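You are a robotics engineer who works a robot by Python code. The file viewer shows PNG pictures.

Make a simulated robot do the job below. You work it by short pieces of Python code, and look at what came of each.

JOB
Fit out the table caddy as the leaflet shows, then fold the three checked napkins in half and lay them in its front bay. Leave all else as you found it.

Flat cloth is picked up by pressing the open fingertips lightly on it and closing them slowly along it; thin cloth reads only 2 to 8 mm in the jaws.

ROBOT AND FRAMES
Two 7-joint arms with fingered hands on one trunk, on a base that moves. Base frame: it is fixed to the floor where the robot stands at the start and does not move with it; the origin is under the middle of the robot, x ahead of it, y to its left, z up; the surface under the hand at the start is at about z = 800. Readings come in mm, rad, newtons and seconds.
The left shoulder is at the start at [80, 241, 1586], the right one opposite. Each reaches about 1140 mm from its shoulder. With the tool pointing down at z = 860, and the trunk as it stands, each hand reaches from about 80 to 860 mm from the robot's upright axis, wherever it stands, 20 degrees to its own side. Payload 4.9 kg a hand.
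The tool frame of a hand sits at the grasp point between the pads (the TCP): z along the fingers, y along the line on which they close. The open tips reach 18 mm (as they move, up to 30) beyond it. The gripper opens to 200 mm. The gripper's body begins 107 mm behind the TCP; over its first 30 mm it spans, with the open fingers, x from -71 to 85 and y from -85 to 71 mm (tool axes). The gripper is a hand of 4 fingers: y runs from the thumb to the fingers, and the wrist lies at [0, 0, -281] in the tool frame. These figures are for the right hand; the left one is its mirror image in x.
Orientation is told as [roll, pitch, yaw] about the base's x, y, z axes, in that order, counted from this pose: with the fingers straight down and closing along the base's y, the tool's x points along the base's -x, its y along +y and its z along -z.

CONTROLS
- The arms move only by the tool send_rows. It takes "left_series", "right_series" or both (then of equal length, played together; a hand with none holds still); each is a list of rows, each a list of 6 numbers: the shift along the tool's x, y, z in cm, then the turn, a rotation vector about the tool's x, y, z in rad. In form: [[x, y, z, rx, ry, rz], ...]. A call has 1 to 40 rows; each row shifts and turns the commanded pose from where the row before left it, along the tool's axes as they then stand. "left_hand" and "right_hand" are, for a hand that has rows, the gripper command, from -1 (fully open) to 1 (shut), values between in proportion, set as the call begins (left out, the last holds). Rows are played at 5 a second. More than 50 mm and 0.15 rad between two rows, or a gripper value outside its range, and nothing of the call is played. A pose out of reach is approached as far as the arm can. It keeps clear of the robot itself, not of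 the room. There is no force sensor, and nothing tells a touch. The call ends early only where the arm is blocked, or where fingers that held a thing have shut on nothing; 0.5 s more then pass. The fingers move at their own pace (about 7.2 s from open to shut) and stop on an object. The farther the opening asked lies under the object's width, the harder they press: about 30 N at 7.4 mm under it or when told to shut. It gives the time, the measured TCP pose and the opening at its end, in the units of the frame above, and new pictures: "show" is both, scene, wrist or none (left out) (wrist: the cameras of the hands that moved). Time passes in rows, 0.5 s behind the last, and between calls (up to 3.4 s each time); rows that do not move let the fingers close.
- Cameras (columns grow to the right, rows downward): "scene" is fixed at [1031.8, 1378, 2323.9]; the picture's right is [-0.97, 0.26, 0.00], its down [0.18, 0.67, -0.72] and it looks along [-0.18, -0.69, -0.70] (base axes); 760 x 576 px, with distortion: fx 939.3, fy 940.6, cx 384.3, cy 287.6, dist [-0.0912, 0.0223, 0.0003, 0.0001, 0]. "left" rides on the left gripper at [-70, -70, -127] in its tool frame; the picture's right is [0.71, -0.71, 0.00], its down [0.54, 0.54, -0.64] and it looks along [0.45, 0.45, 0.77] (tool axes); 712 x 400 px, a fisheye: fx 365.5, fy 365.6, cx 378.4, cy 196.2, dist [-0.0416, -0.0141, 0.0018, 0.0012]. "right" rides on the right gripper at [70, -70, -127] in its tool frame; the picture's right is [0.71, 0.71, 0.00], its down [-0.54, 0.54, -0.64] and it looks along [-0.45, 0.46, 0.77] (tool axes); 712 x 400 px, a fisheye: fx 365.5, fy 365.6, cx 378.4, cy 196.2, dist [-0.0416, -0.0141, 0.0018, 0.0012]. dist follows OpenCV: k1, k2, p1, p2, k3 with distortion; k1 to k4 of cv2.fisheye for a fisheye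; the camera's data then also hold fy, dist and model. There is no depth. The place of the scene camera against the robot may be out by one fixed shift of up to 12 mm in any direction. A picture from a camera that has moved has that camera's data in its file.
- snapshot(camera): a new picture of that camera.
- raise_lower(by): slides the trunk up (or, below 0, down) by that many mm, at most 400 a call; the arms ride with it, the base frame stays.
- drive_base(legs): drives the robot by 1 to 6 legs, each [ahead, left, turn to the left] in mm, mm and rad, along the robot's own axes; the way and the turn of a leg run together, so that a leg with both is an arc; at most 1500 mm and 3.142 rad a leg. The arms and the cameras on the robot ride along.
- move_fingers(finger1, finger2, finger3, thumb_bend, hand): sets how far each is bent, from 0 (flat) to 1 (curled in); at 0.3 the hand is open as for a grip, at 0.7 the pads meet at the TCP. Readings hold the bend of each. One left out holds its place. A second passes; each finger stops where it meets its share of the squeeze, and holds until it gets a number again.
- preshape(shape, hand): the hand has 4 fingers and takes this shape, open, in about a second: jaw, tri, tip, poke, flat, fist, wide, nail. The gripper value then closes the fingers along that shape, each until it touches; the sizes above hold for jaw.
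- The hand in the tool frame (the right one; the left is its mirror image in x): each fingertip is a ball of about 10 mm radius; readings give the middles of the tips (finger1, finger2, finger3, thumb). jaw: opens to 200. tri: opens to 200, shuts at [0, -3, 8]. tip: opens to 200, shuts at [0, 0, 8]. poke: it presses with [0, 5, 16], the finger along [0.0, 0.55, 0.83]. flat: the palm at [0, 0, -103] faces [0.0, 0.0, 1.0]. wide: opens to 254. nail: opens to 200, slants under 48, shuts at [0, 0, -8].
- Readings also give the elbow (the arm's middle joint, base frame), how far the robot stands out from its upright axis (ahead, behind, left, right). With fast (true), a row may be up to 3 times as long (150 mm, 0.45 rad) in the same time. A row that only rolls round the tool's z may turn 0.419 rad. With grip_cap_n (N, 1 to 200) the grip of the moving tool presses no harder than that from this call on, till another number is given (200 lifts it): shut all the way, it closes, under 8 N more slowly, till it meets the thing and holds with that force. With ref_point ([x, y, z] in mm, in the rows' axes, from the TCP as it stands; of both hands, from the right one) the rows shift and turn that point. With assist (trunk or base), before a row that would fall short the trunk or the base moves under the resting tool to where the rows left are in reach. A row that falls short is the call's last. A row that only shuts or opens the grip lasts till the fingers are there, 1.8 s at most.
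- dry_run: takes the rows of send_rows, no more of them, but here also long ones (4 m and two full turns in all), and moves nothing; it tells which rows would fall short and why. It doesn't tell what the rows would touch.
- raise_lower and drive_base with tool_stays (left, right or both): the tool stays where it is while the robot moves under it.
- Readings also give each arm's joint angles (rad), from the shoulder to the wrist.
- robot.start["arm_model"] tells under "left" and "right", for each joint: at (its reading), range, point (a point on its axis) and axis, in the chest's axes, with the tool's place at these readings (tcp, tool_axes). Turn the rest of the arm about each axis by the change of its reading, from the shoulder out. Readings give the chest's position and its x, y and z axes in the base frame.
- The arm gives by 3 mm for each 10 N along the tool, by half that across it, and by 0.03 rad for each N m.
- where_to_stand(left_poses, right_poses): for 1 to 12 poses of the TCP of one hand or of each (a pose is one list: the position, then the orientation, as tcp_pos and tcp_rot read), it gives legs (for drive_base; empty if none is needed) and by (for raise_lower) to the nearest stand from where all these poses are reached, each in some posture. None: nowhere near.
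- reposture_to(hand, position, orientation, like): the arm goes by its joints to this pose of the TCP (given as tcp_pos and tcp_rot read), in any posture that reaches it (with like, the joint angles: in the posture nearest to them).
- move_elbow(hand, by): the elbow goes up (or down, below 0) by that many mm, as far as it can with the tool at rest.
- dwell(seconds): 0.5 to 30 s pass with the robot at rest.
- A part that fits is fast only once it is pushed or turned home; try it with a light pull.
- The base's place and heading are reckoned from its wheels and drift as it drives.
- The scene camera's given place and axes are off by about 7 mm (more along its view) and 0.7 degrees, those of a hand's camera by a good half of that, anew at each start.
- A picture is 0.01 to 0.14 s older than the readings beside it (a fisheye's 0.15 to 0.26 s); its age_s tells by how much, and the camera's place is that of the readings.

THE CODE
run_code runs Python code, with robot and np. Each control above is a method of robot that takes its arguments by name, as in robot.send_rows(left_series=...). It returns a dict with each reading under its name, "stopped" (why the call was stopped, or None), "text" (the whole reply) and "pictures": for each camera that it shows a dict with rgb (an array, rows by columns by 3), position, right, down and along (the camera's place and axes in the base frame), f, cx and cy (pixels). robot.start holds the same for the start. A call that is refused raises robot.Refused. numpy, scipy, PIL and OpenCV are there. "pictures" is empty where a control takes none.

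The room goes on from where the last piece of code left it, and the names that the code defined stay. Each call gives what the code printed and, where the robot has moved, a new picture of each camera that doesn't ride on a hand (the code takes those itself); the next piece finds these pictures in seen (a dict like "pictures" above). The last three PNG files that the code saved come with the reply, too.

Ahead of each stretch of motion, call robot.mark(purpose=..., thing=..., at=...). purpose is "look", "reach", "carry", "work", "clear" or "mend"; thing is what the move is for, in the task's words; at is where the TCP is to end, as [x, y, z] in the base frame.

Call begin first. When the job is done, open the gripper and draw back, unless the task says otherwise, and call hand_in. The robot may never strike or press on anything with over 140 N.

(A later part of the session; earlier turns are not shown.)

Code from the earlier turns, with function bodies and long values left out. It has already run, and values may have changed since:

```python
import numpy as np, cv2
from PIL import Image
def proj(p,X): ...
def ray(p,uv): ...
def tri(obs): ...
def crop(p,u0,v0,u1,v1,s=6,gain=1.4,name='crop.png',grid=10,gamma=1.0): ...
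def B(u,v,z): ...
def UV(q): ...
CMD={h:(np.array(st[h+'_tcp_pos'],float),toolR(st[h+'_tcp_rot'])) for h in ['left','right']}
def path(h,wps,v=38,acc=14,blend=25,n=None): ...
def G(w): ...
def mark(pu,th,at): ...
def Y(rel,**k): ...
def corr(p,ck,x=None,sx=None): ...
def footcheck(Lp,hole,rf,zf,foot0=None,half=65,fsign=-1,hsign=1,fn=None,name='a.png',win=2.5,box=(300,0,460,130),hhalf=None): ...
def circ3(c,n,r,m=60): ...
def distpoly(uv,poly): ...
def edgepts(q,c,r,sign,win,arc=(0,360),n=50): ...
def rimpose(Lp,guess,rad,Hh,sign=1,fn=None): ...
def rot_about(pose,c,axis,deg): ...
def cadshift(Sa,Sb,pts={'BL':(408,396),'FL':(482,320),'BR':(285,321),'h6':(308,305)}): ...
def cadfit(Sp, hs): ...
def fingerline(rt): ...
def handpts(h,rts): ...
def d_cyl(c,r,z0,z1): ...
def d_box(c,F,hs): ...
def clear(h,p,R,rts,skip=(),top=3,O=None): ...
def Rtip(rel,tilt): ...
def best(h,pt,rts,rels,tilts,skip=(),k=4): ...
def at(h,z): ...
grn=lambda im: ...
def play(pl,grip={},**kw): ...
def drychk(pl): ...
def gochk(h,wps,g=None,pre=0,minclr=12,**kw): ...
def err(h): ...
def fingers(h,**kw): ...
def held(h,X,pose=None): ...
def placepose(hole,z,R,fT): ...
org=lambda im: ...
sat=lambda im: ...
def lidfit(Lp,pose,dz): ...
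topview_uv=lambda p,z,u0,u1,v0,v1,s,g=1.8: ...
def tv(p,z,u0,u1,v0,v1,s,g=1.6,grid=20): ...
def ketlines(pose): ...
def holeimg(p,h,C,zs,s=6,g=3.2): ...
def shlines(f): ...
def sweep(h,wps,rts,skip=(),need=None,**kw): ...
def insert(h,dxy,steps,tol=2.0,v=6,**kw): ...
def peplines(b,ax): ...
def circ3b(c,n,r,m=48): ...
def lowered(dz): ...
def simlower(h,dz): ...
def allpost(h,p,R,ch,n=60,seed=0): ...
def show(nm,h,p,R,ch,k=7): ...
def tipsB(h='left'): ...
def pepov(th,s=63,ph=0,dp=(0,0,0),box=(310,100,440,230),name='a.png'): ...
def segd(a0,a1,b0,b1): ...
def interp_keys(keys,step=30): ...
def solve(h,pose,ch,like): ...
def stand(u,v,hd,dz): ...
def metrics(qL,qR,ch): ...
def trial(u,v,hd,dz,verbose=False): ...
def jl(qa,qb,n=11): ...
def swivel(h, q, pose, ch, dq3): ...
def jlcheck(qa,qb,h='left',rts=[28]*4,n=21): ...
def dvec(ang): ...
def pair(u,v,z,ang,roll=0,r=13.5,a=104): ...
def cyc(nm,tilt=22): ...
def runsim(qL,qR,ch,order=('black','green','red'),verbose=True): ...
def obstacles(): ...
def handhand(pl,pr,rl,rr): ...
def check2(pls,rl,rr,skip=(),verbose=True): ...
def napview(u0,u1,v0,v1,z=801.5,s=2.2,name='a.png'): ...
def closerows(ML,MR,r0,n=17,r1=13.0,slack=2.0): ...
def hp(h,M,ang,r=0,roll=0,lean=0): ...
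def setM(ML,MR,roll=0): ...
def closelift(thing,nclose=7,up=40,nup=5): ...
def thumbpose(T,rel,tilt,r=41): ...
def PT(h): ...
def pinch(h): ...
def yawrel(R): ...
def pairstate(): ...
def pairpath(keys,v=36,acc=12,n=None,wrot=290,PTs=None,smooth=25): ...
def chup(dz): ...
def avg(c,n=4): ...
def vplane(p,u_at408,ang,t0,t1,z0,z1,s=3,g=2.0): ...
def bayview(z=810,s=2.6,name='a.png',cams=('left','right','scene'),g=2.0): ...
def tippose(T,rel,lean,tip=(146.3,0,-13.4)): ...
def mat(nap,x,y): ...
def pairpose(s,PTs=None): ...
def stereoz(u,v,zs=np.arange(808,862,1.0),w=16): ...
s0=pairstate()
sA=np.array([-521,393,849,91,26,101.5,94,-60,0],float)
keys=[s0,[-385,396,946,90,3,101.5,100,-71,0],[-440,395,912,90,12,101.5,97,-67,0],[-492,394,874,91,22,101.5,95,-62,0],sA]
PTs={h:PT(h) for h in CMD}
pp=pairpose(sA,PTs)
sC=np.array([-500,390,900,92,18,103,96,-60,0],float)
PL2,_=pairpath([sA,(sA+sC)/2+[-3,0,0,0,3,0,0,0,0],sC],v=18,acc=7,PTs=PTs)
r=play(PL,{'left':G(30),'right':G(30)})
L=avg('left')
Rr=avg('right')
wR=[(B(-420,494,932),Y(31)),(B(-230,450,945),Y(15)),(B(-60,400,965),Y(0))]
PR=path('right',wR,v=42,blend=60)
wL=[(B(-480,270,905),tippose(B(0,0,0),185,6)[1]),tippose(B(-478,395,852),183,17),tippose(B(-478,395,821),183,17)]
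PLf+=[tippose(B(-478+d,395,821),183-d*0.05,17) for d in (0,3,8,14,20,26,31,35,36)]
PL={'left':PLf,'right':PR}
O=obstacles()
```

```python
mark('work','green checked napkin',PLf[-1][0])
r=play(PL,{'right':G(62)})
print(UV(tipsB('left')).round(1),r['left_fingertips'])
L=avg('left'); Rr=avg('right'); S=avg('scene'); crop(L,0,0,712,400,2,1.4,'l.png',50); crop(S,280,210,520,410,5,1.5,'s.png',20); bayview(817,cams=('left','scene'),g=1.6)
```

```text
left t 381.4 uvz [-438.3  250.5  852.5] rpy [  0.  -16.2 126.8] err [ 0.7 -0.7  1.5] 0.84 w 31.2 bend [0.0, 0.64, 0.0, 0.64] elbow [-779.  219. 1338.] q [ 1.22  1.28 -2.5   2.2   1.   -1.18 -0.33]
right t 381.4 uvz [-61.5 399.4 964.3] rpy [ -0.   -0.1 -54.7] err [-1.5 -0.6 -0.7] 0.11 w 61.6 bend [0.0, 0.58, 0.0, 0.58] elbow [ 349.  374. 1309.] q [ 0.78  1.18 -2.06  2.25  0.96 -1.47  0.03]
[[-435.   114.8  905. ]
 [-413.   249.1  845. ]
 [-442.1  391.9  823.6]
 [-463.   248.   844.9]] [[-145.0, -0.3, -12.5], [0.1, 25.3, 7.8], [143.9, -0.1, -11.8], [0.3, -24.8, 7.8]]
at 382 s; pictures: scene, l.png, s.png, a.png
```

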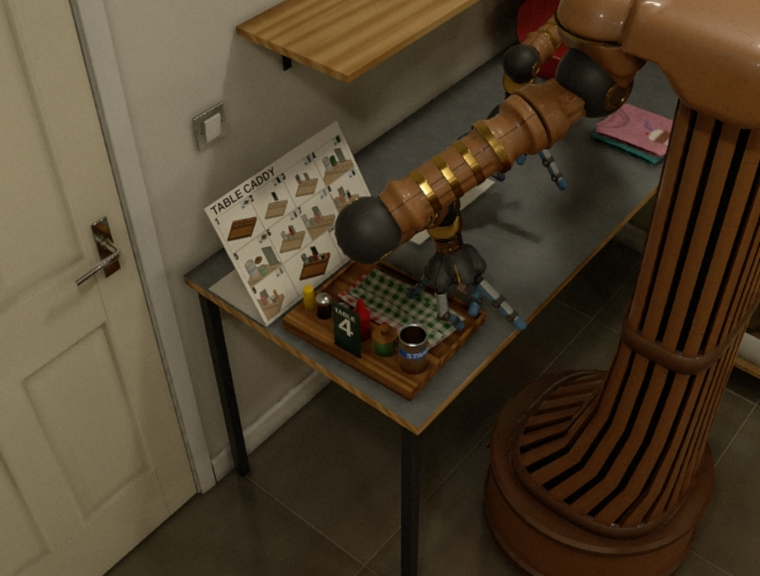

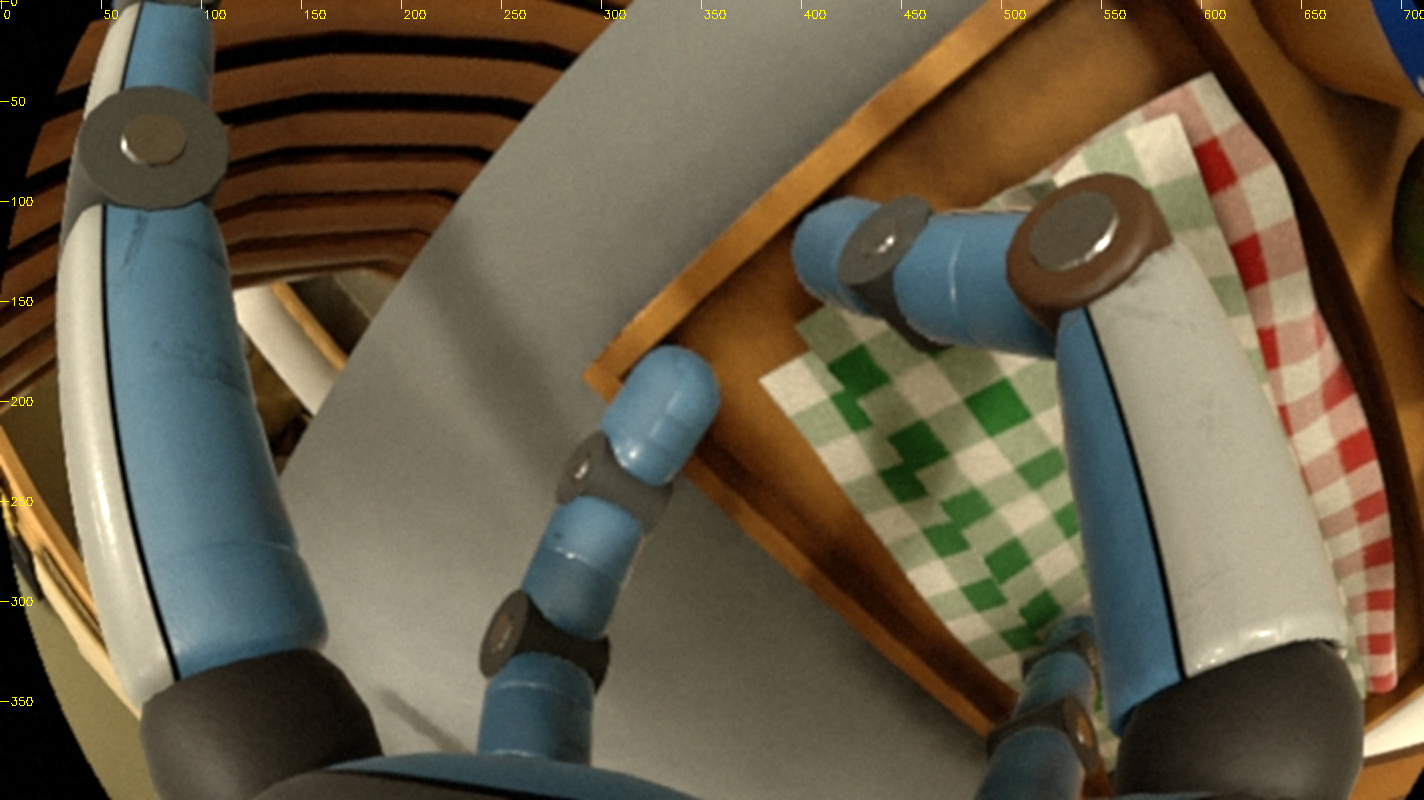

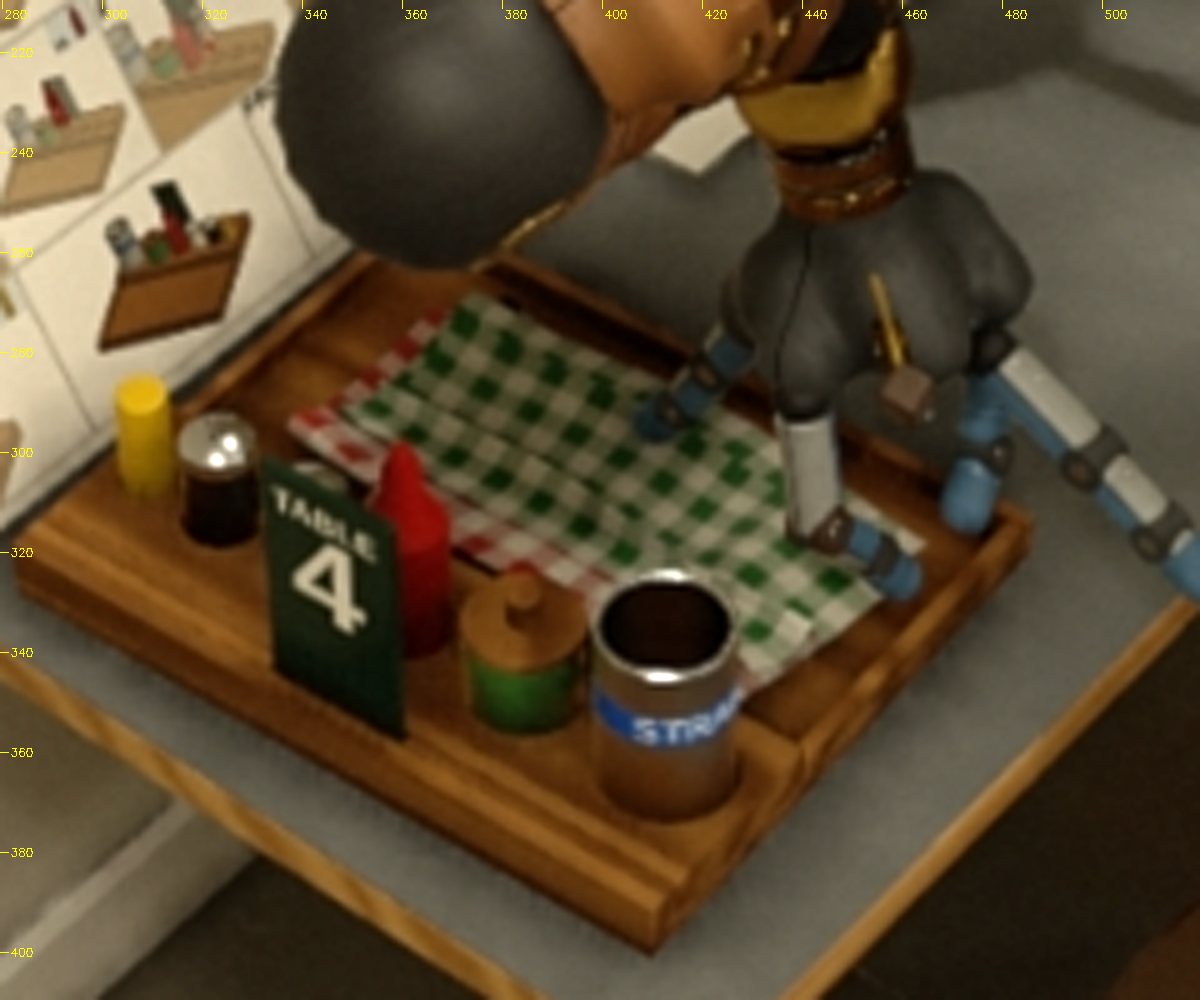

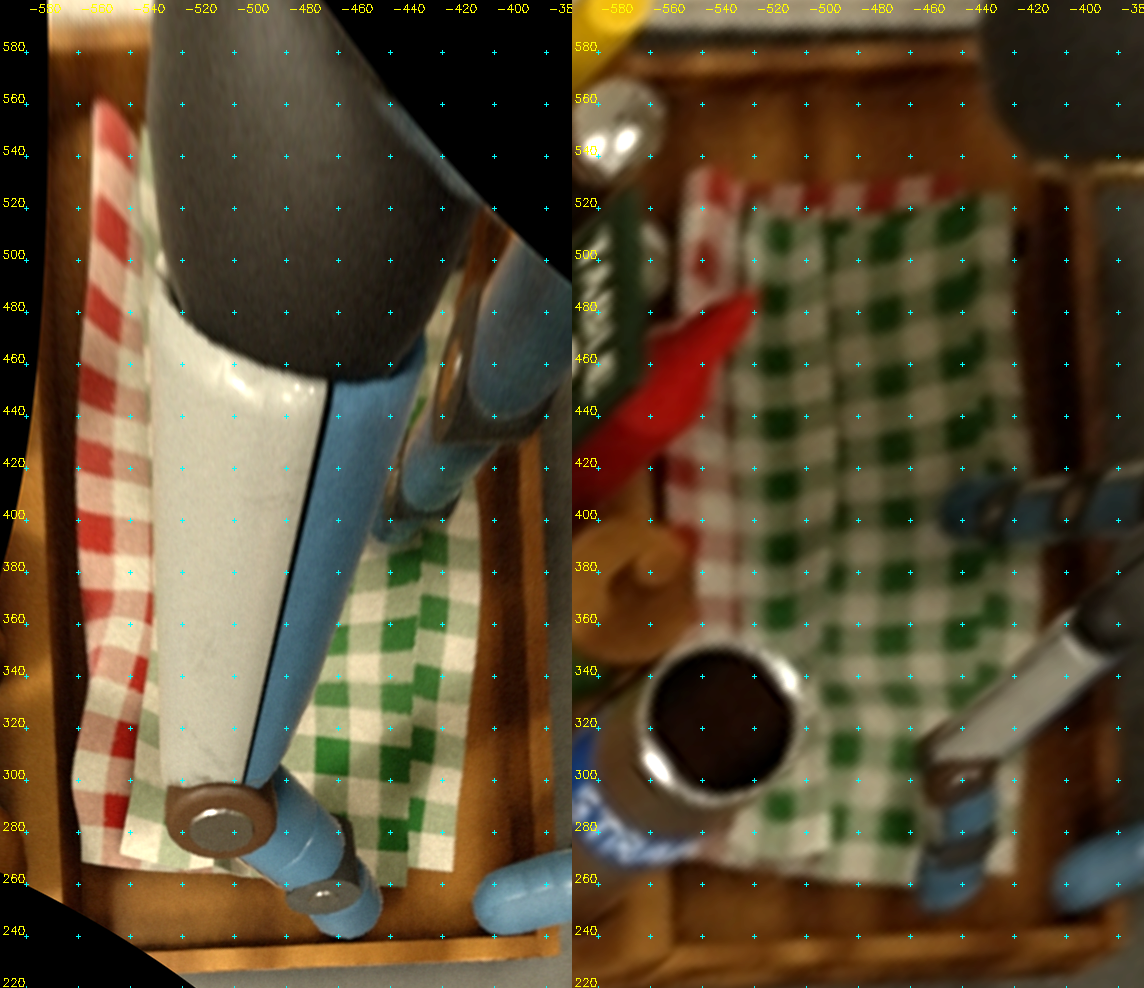

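```python
crop(Rr,0,0,712,400,2,1.5,'r.png',50)
Rc=corr(Rr,'right'); print(proj(Rc,[B(-480,270,820),B(-480,400,820),B(-480,520,820)]))
crop(S,330,255,470,355,9,1.9,'s.png',10)
```

```text
[[648.81800135 238.89877891]
 [578.66465499 285.22966551]
 [512.5935643  321.25395015]]
at 382 s; pictures: r.png, s.png
```

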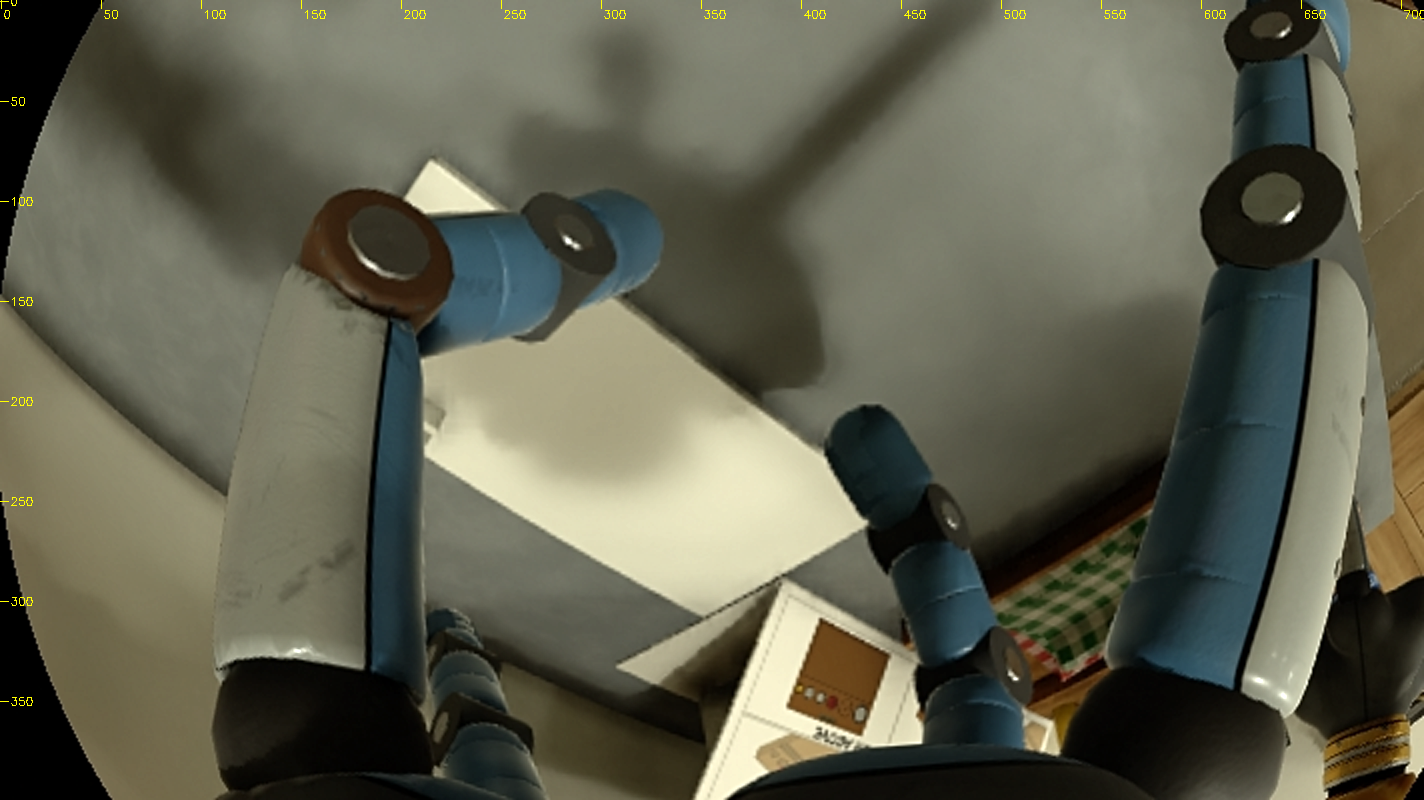

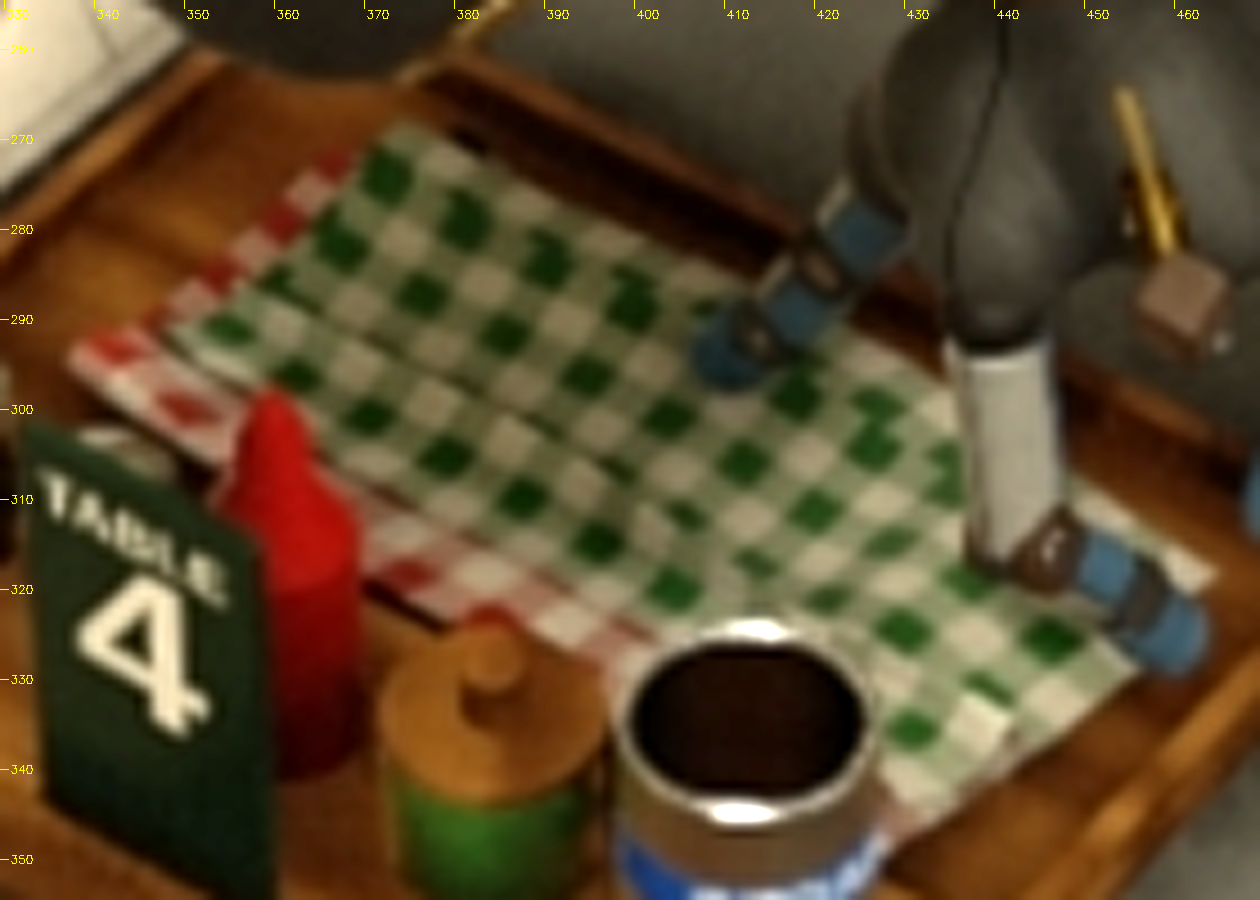

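```python
Rr=avg('right',8); crop(Rr,485,245,585,355,10,2.2,'r.png',10,0.9); crop(L,490,30,712,370,3.4,1.4,'l.png',20)
```

```text
at 382 s; pictures: r.png, l.png
```

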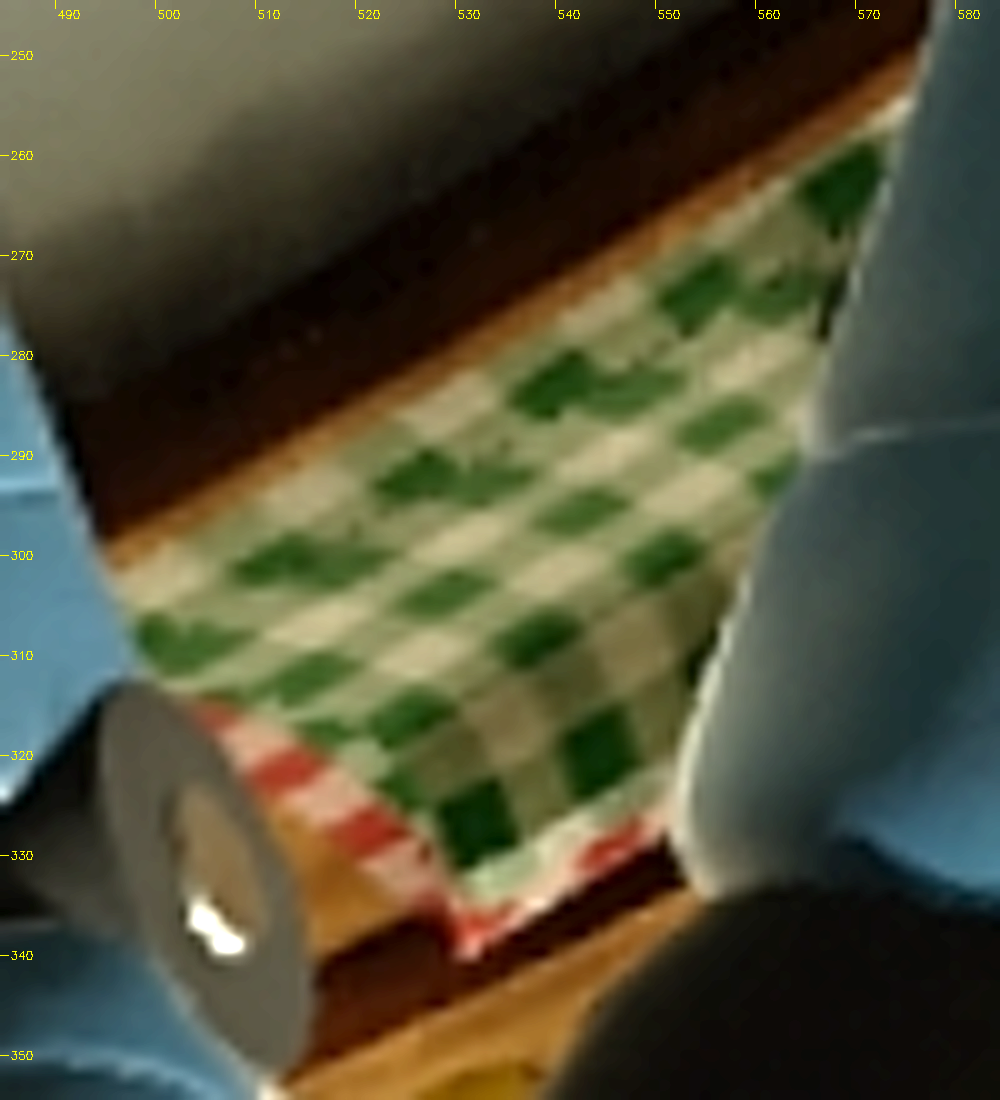

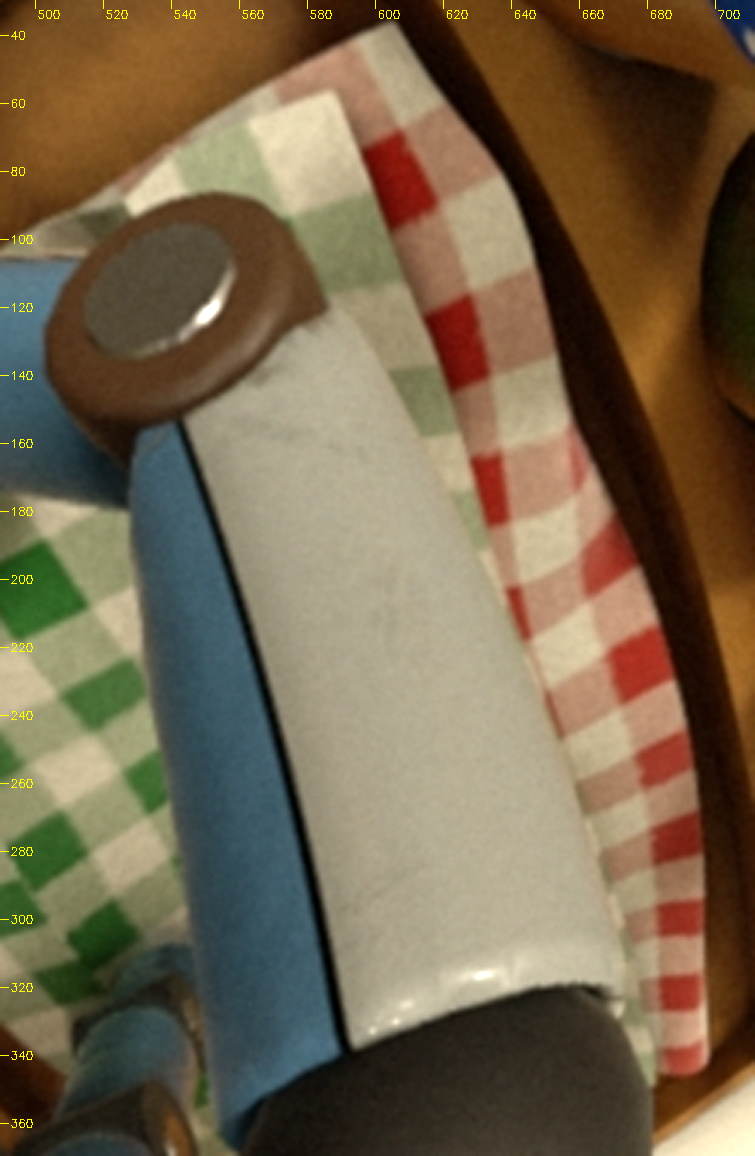

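```python
Sc=corr(S,'scene'); Rc=corr(Rr,'right'); Lc=corr(L,'left')
def onv(p,uv,v):
    o=UV(p['position']); d=UV(p['position']+ray(p,uv)[0])-o; return (o+d*(v-o[1])/d[1]).round(1)
for nm,a,b in (('dark4 centre col1',(532,327),None),):
    pass
for uv in ((531,331.5),(527.5,325),(523,320),(520,316.5),(531,335),(531.5,340)): print('R',uv,onv(Rc,uv,514),onv(Rc,uv,522))
for uv in ((356.5,286.5),(347,292),(337,294)): print('S',uv,onv(Sc,uv,514),onv(Sc,uv,522))
for a,b in (((531,331.5),(356.5,286.5)),((531.5,340),(337.5,294))):
    X,e=tri([(Rc,a),(Sc,b)]); print(UV(X).round(1),e)
for a,b in (((588.5,55.5),(428,345)),((681,348),(347,292)),((697,342),(337.5,294))):
    X,e=tri([(Lc,a),(Sc,b)]); print(UV(X).round(1),e)
X,e=tri([(Lc,(697,342)),(Rc,(531.5,340))]); print(UV(X).round(1),e)
```

```text
R (531, 331.5) [-538.6  514.   823.4] [-562.2  522.   811.9]
R (527.5, 325) [-529.   514.   813.4] [-552.2  522.   801.4]
R (523, 320) [-512.8  514.   808.9] [-535.3  522.   796.8]
R (520, 316.5) [-502.6  514.   805.7] [-524.7  522.   793.3]
R (531, 335) [-534.1  514.   831.8] [-557.6  522.   820.7]
R (531.5, 340) [-530.5  514.   842.8] [-553.8  522.   832.1]
S (356.5, 286.5) [-499.2  514.   820.8] [-490.5  522.   809.4]
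S (347, 292) [-531.8  514.   827.9] [-523.4  522.   816.5]
S (337, 294) [-564.6  514.   846.5] [-556.4  522.   835.3]
[-510.8  504.   836.5] [array([ 0.3, -0.4]), array([-0.2, -0.3])]
[-553.8  522.5  832.4] [array([-0.2,  0.3]), array([0.2, 0.2])]
[-542.8  270.8  826.6] [array([3. , 2.8]), array([0.7, 0.4])]
[-532.3  513.2  832.7] [array([ 0.7, -3.2]), array([ 0. , -1.2])]
[-549.7  526.7  830.7] [array([ 0.6, -2.7]), array([ 0. , -1.1])]
[-547.2  519.9  835.7] [array([-0.3, -0.4]), array([-0. ,  0.3])]
at 382 s; pictures: none, as the robot has not moved
```

```python
w=[tippose(B(-440,395,860),181,15),(B(-425,275,935),Y(185))]
ps=path('left',w,v=28,acc=10,blend=20)
P2=check2({'left':ps},[None,41,None,41],[None,41,None,41]); drychk({'left':ps})
mark('clear','green checked napkin',ps[-1][0])
r=play({'left':ps})
L=avg('left'); S=avg('scene'); crop(L,0,0,712,400,2,1.4,'l.png',50); crop(S,280,210,520,410,5,1.5,'s.png',20); bayview(817,cams=('left','scene'),g=1.6)
```

```text
rows 8 {'left': ((12.9, 'table', 'f3'), 0), 'right': ((121.5, 'shelf', 'wrist'), 0)} hands ((221.8, 'f2', 'f2'), 7) 
 shelf 231 119 ikerr 0.0 arms/trunk [277. 218. 247.] 
 end [ 1.32  1.34 -2.46  2.48  0.69 -1.28 -0.08] [ 0.79  1.18 -2.05  2.24  0.97 -1.47  0.02]
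left t 383.9 uvz [-424.1  274.3  936.2] rpy [ -0.1   0.1 130.4] err [ 0.9 -0.7  1.2] 0.2 w 31.2 bend [0.0, 0.64, 0.0, 0.64] elbow [-802.  181. 1363.] q [ 1.32  1.34 -2.47  2.49  0.68 -1.29 -0.07]
at 384 s; pictures: scene, l.png, s.png, a.png
```

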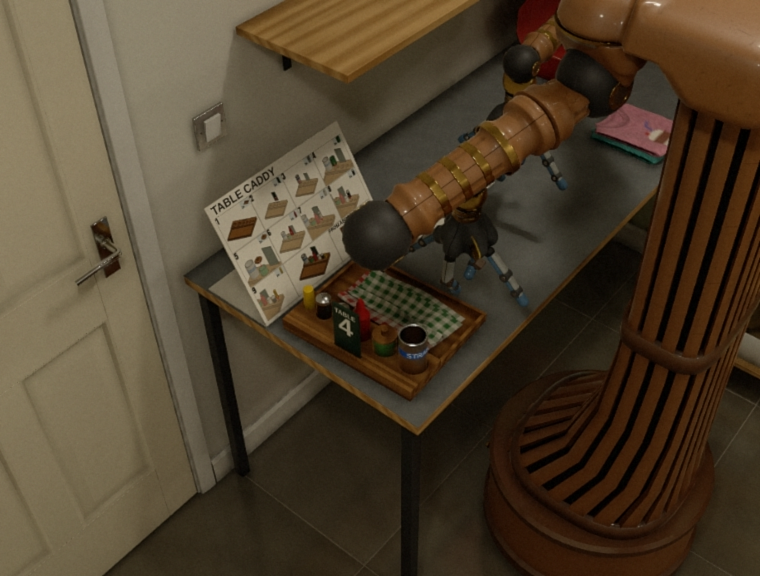

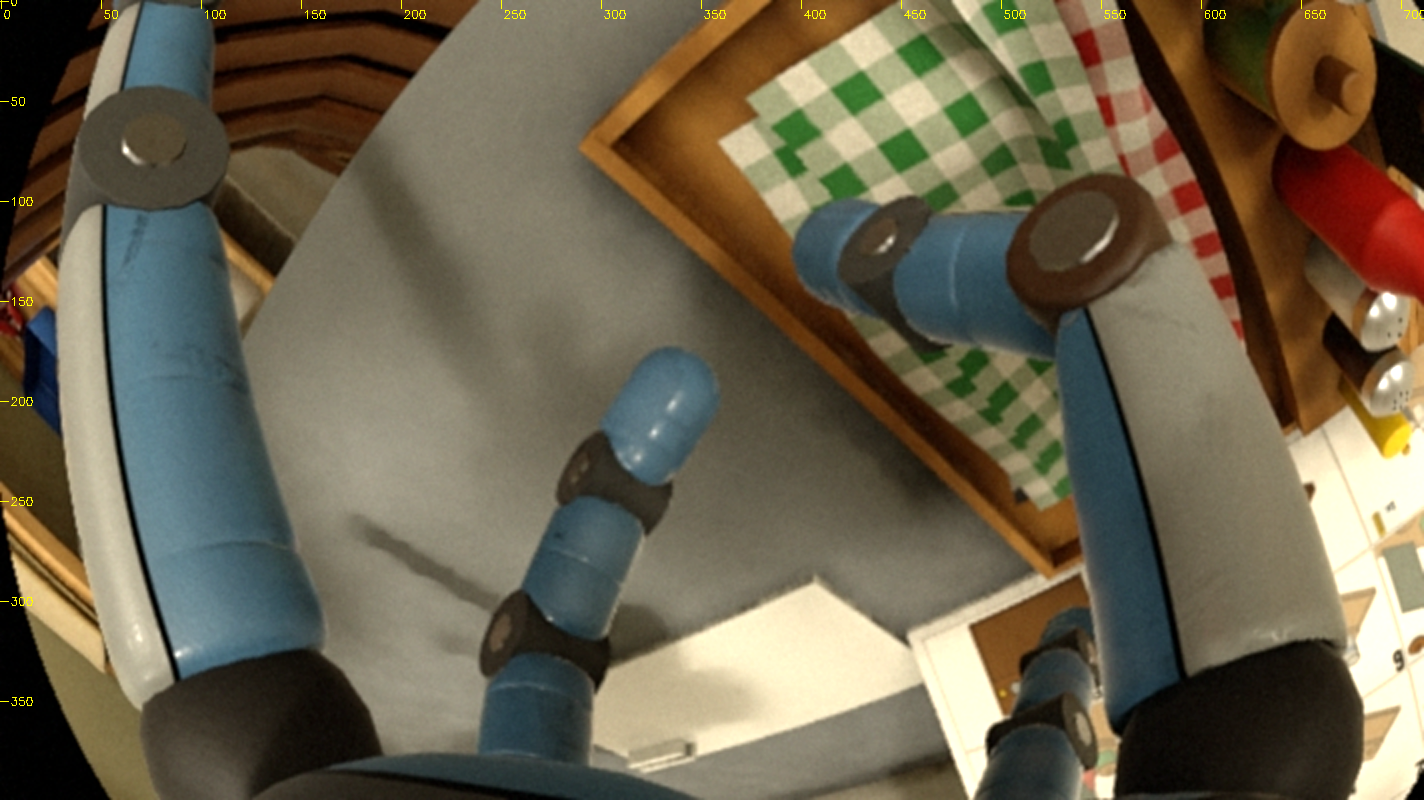

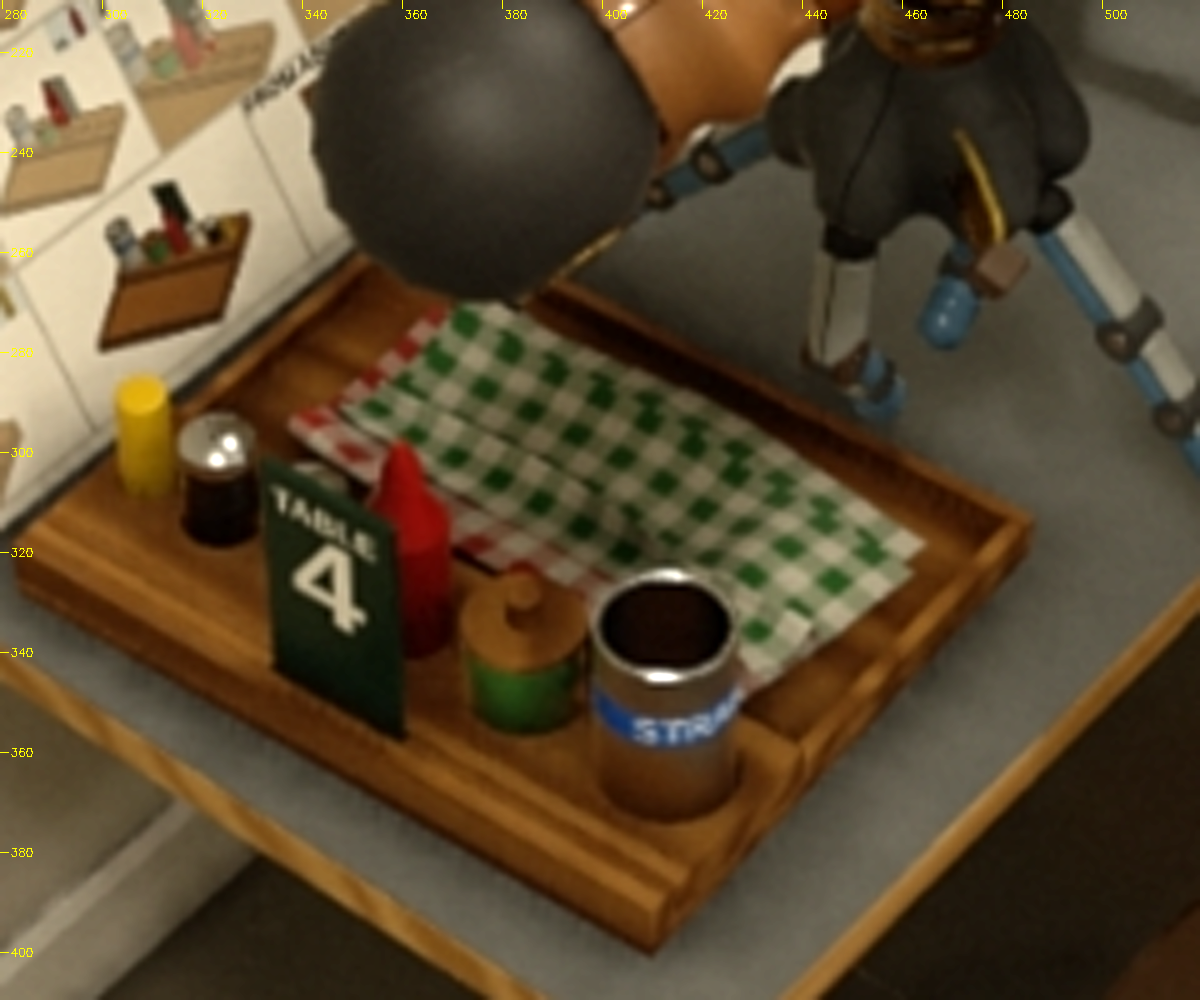

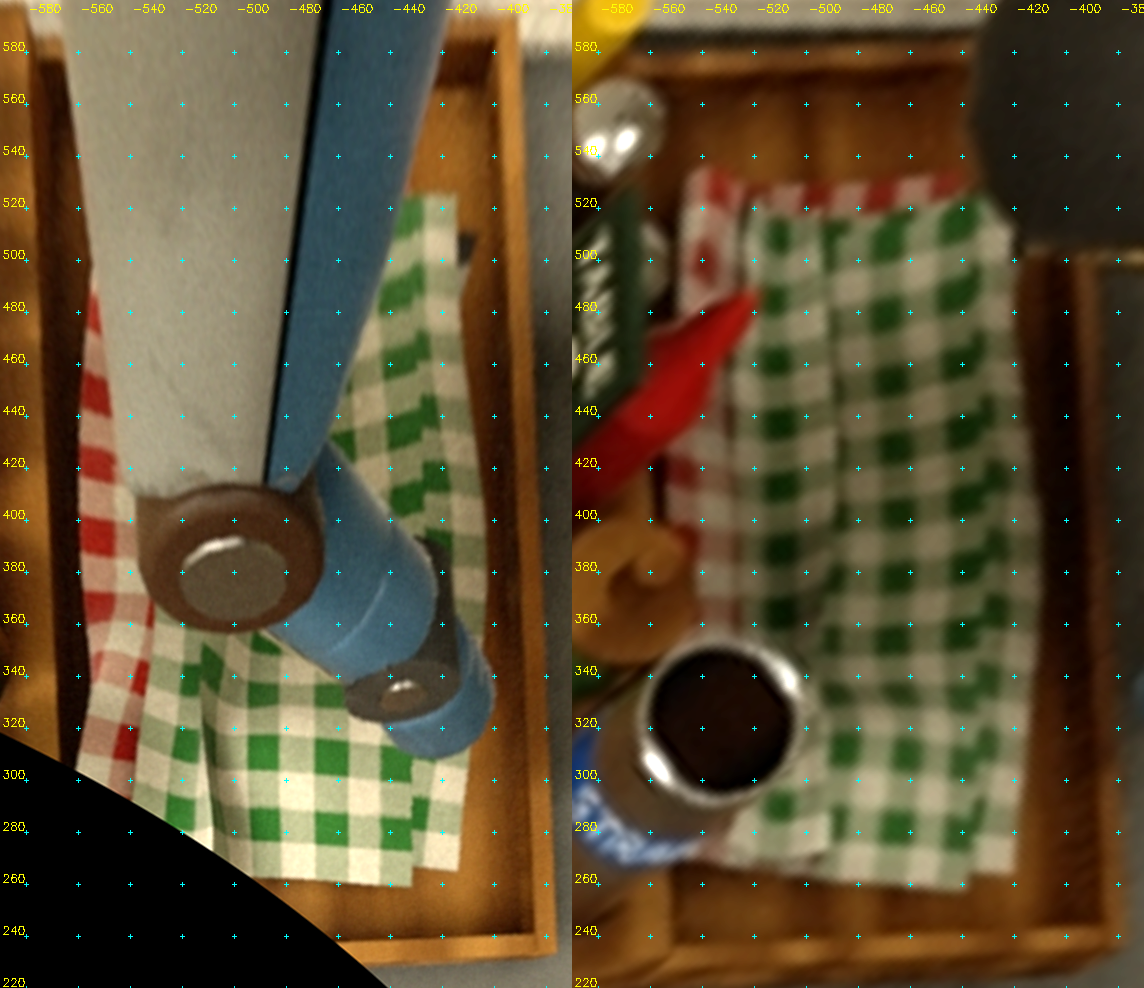

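```python
psL=path('left',[(B(-270,310,965),Y(150))],v=32,acc=10)
psR=path('right',[(B(40,370,965),Y(-15))],n=len(psL))
PL={'left':psL,'right':psR}
P2=check2(PL,[None,110,None,110],[None,110,None,110]); drychk(PL)
col=min(np.hypot(*(UV(p+R@t)[:2]-[-154,-25])) for p,R in psL for t in ([-146,0,-14],[0,110,8])); print('column',col); assert col>165
mark('clear','table caddy',psL[-1][0])
r=play(PL,{'left':-1,'right':-1})
S=avg('scene'); L=avg('left'); Rr=avg('right')
st=robot.start['pictures']['scene']['rgb']
Image.fromarray(np.clip(np.hstack([st,S['rgb']])*1.35,0,255).astype(np.uint8)).save('cmp.png')
crop(S,195,110,520,410,4,1.5,'s.png',0); crop(L,0,0,712,400,2,1.4,'l.png',0)
```

```text
rows 10 {'left': ((37.8, 'tin', 'th'), 0), 'right': ((122.2, 'shelf', 'wrist'), 0)} hands ((117.1, 'f3', 'f2'), 9) 
 shelf 167 120 ikerr 0.0 arms/trunk [206. 168. 246.] 
 end [ 0.8   1.25 -2.23  2.43  0.86 -1.43 -0.31] [ 1.09  1.23 -2.17  2.37  0.91 -1.43  0.13]
column 280.7668635993591
left t 387.0 uvz [-269.5  309.1  966.5] rpy [-0.1  0.1 95.4] err [ 0.5 -0.9  1.5] 0.2 w 200.0 bend [0.0, 0.3, 0.0, 0.3] elbow [-672.  363. 1329.] q [ 0.81  1.24 -2.24  2.44  0.84 -1.44 -0.3 ]
right t 387.0 uvz [ 38.8 368.9 965.1] rpy [ -0.2  -0.1 -70. ] err [-1.2 -1.1  0.1] 0.4 w 198.4 bend [0.0, 0.3, 0.0, 0.29] elbow [ 437.  286. 1324.] q [ 1.08  1.23 -2.17  2.38  0.89 -1.45  0.15]
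at 387 s; pictures: scene, cmp.png, s.png, l.png
```

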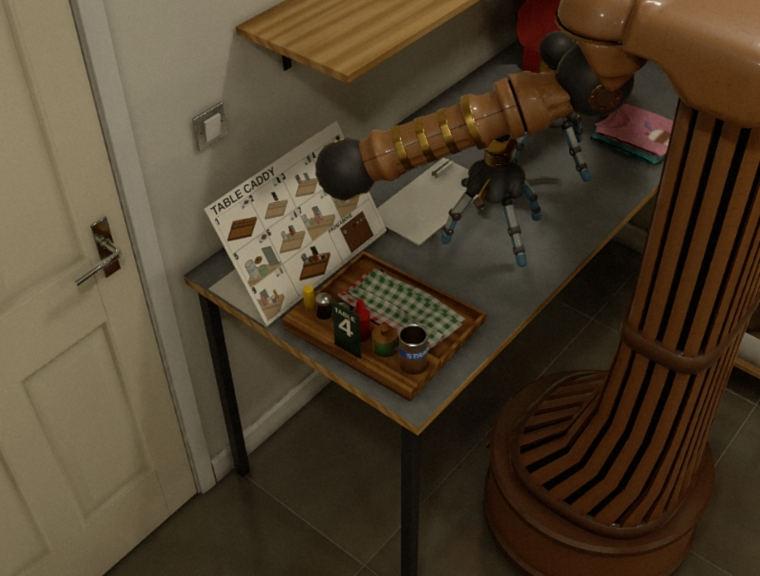

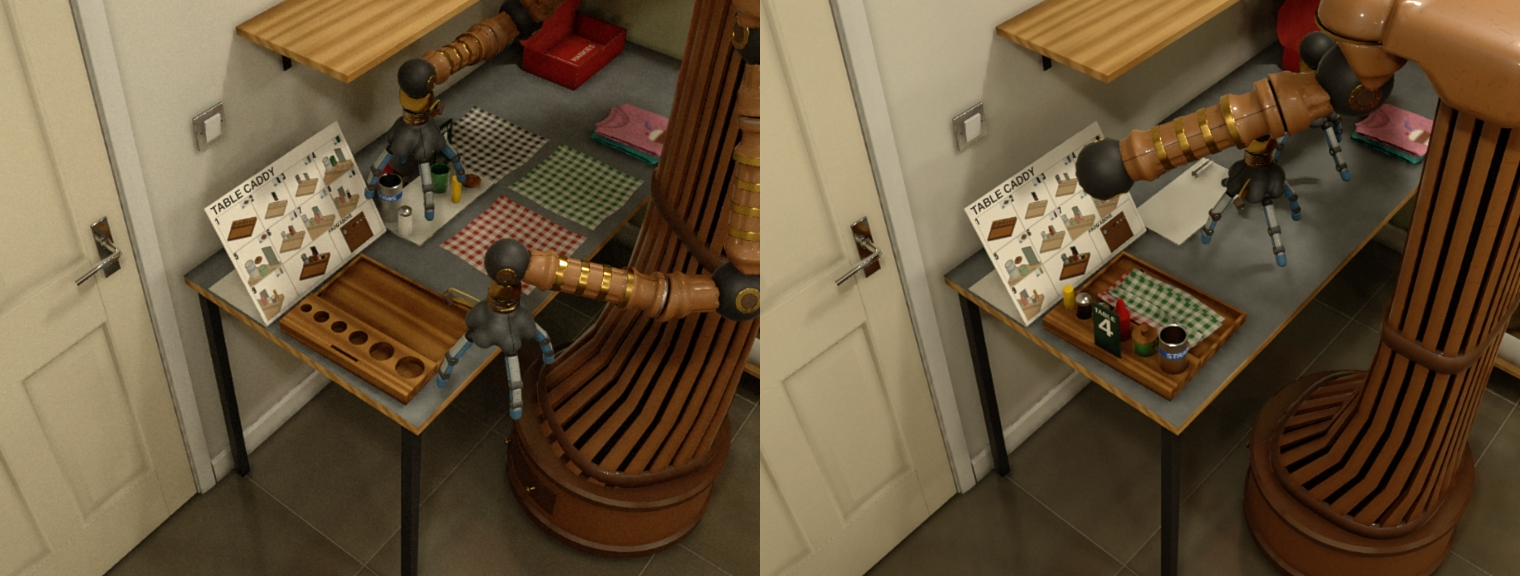

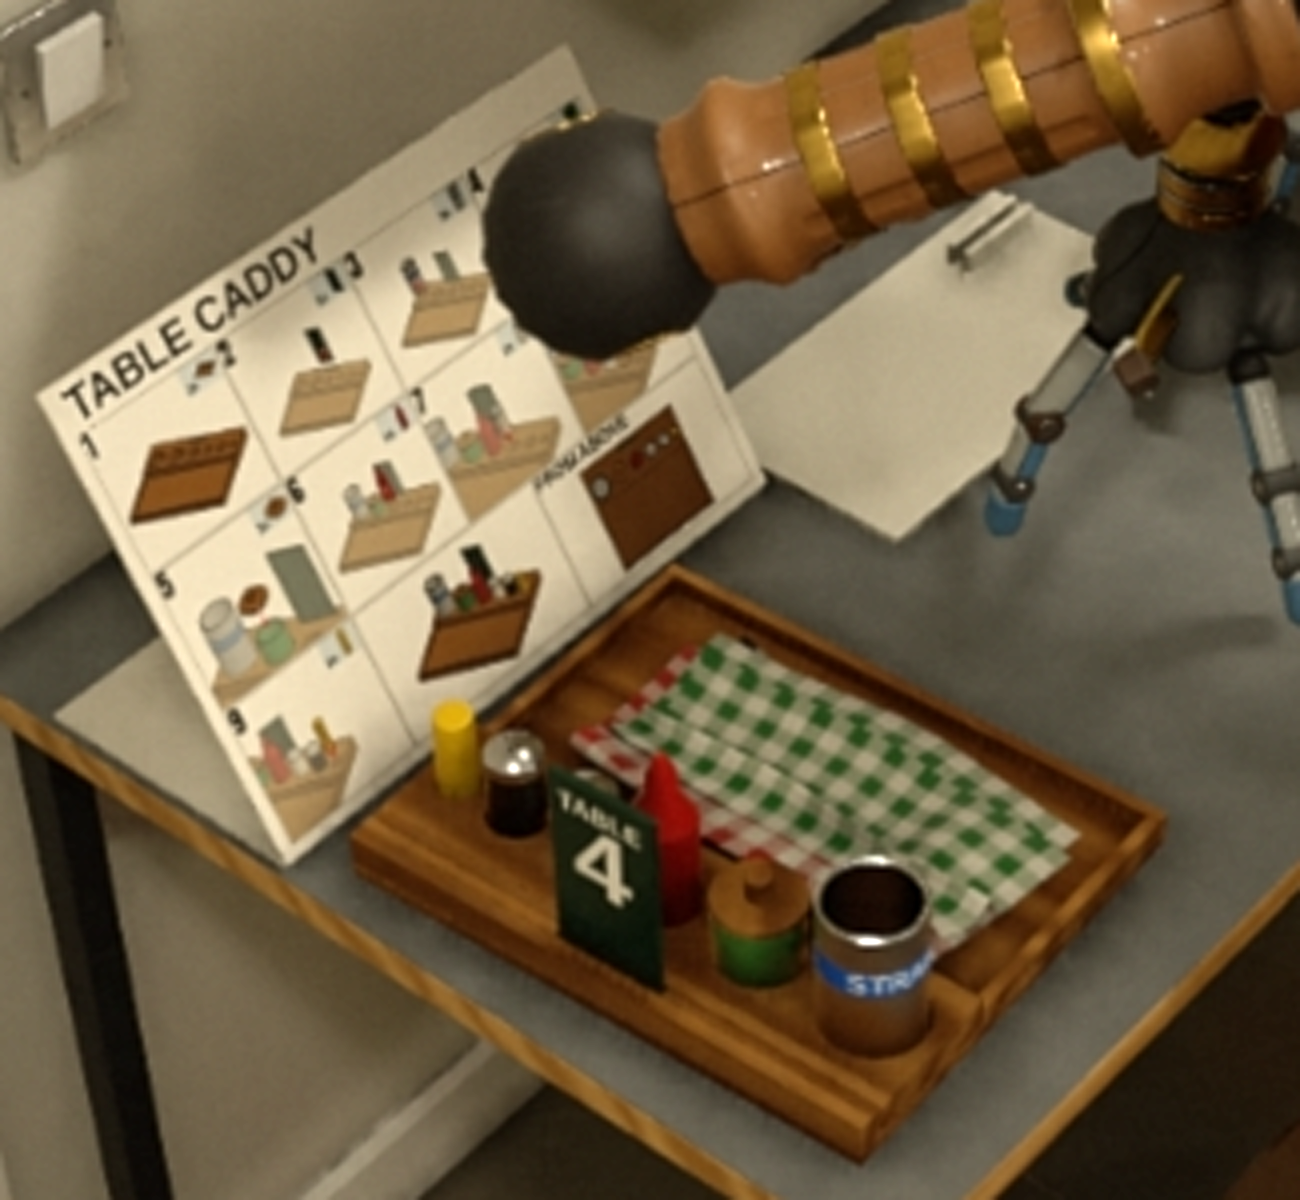

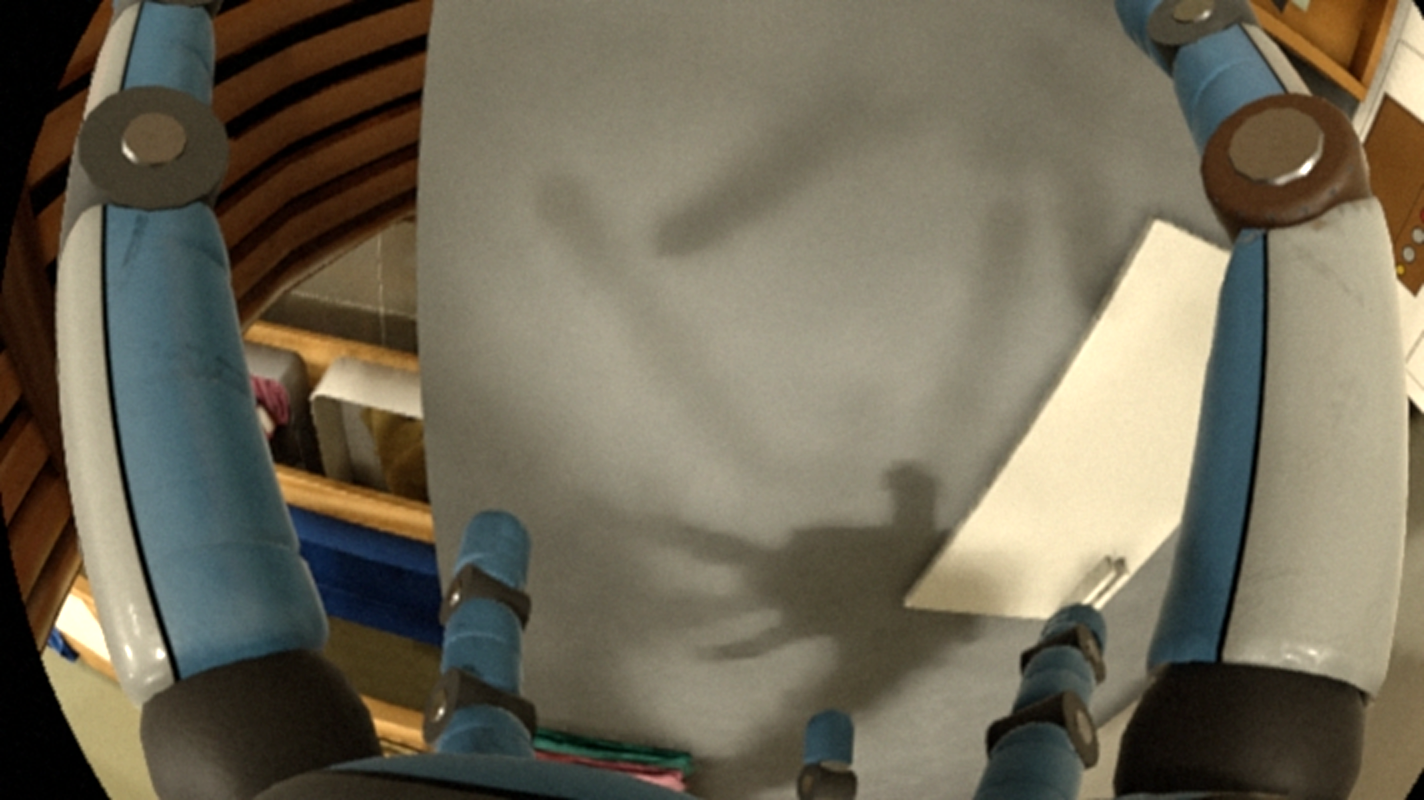

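Request:
hand_in()

```text
Handed in.
```

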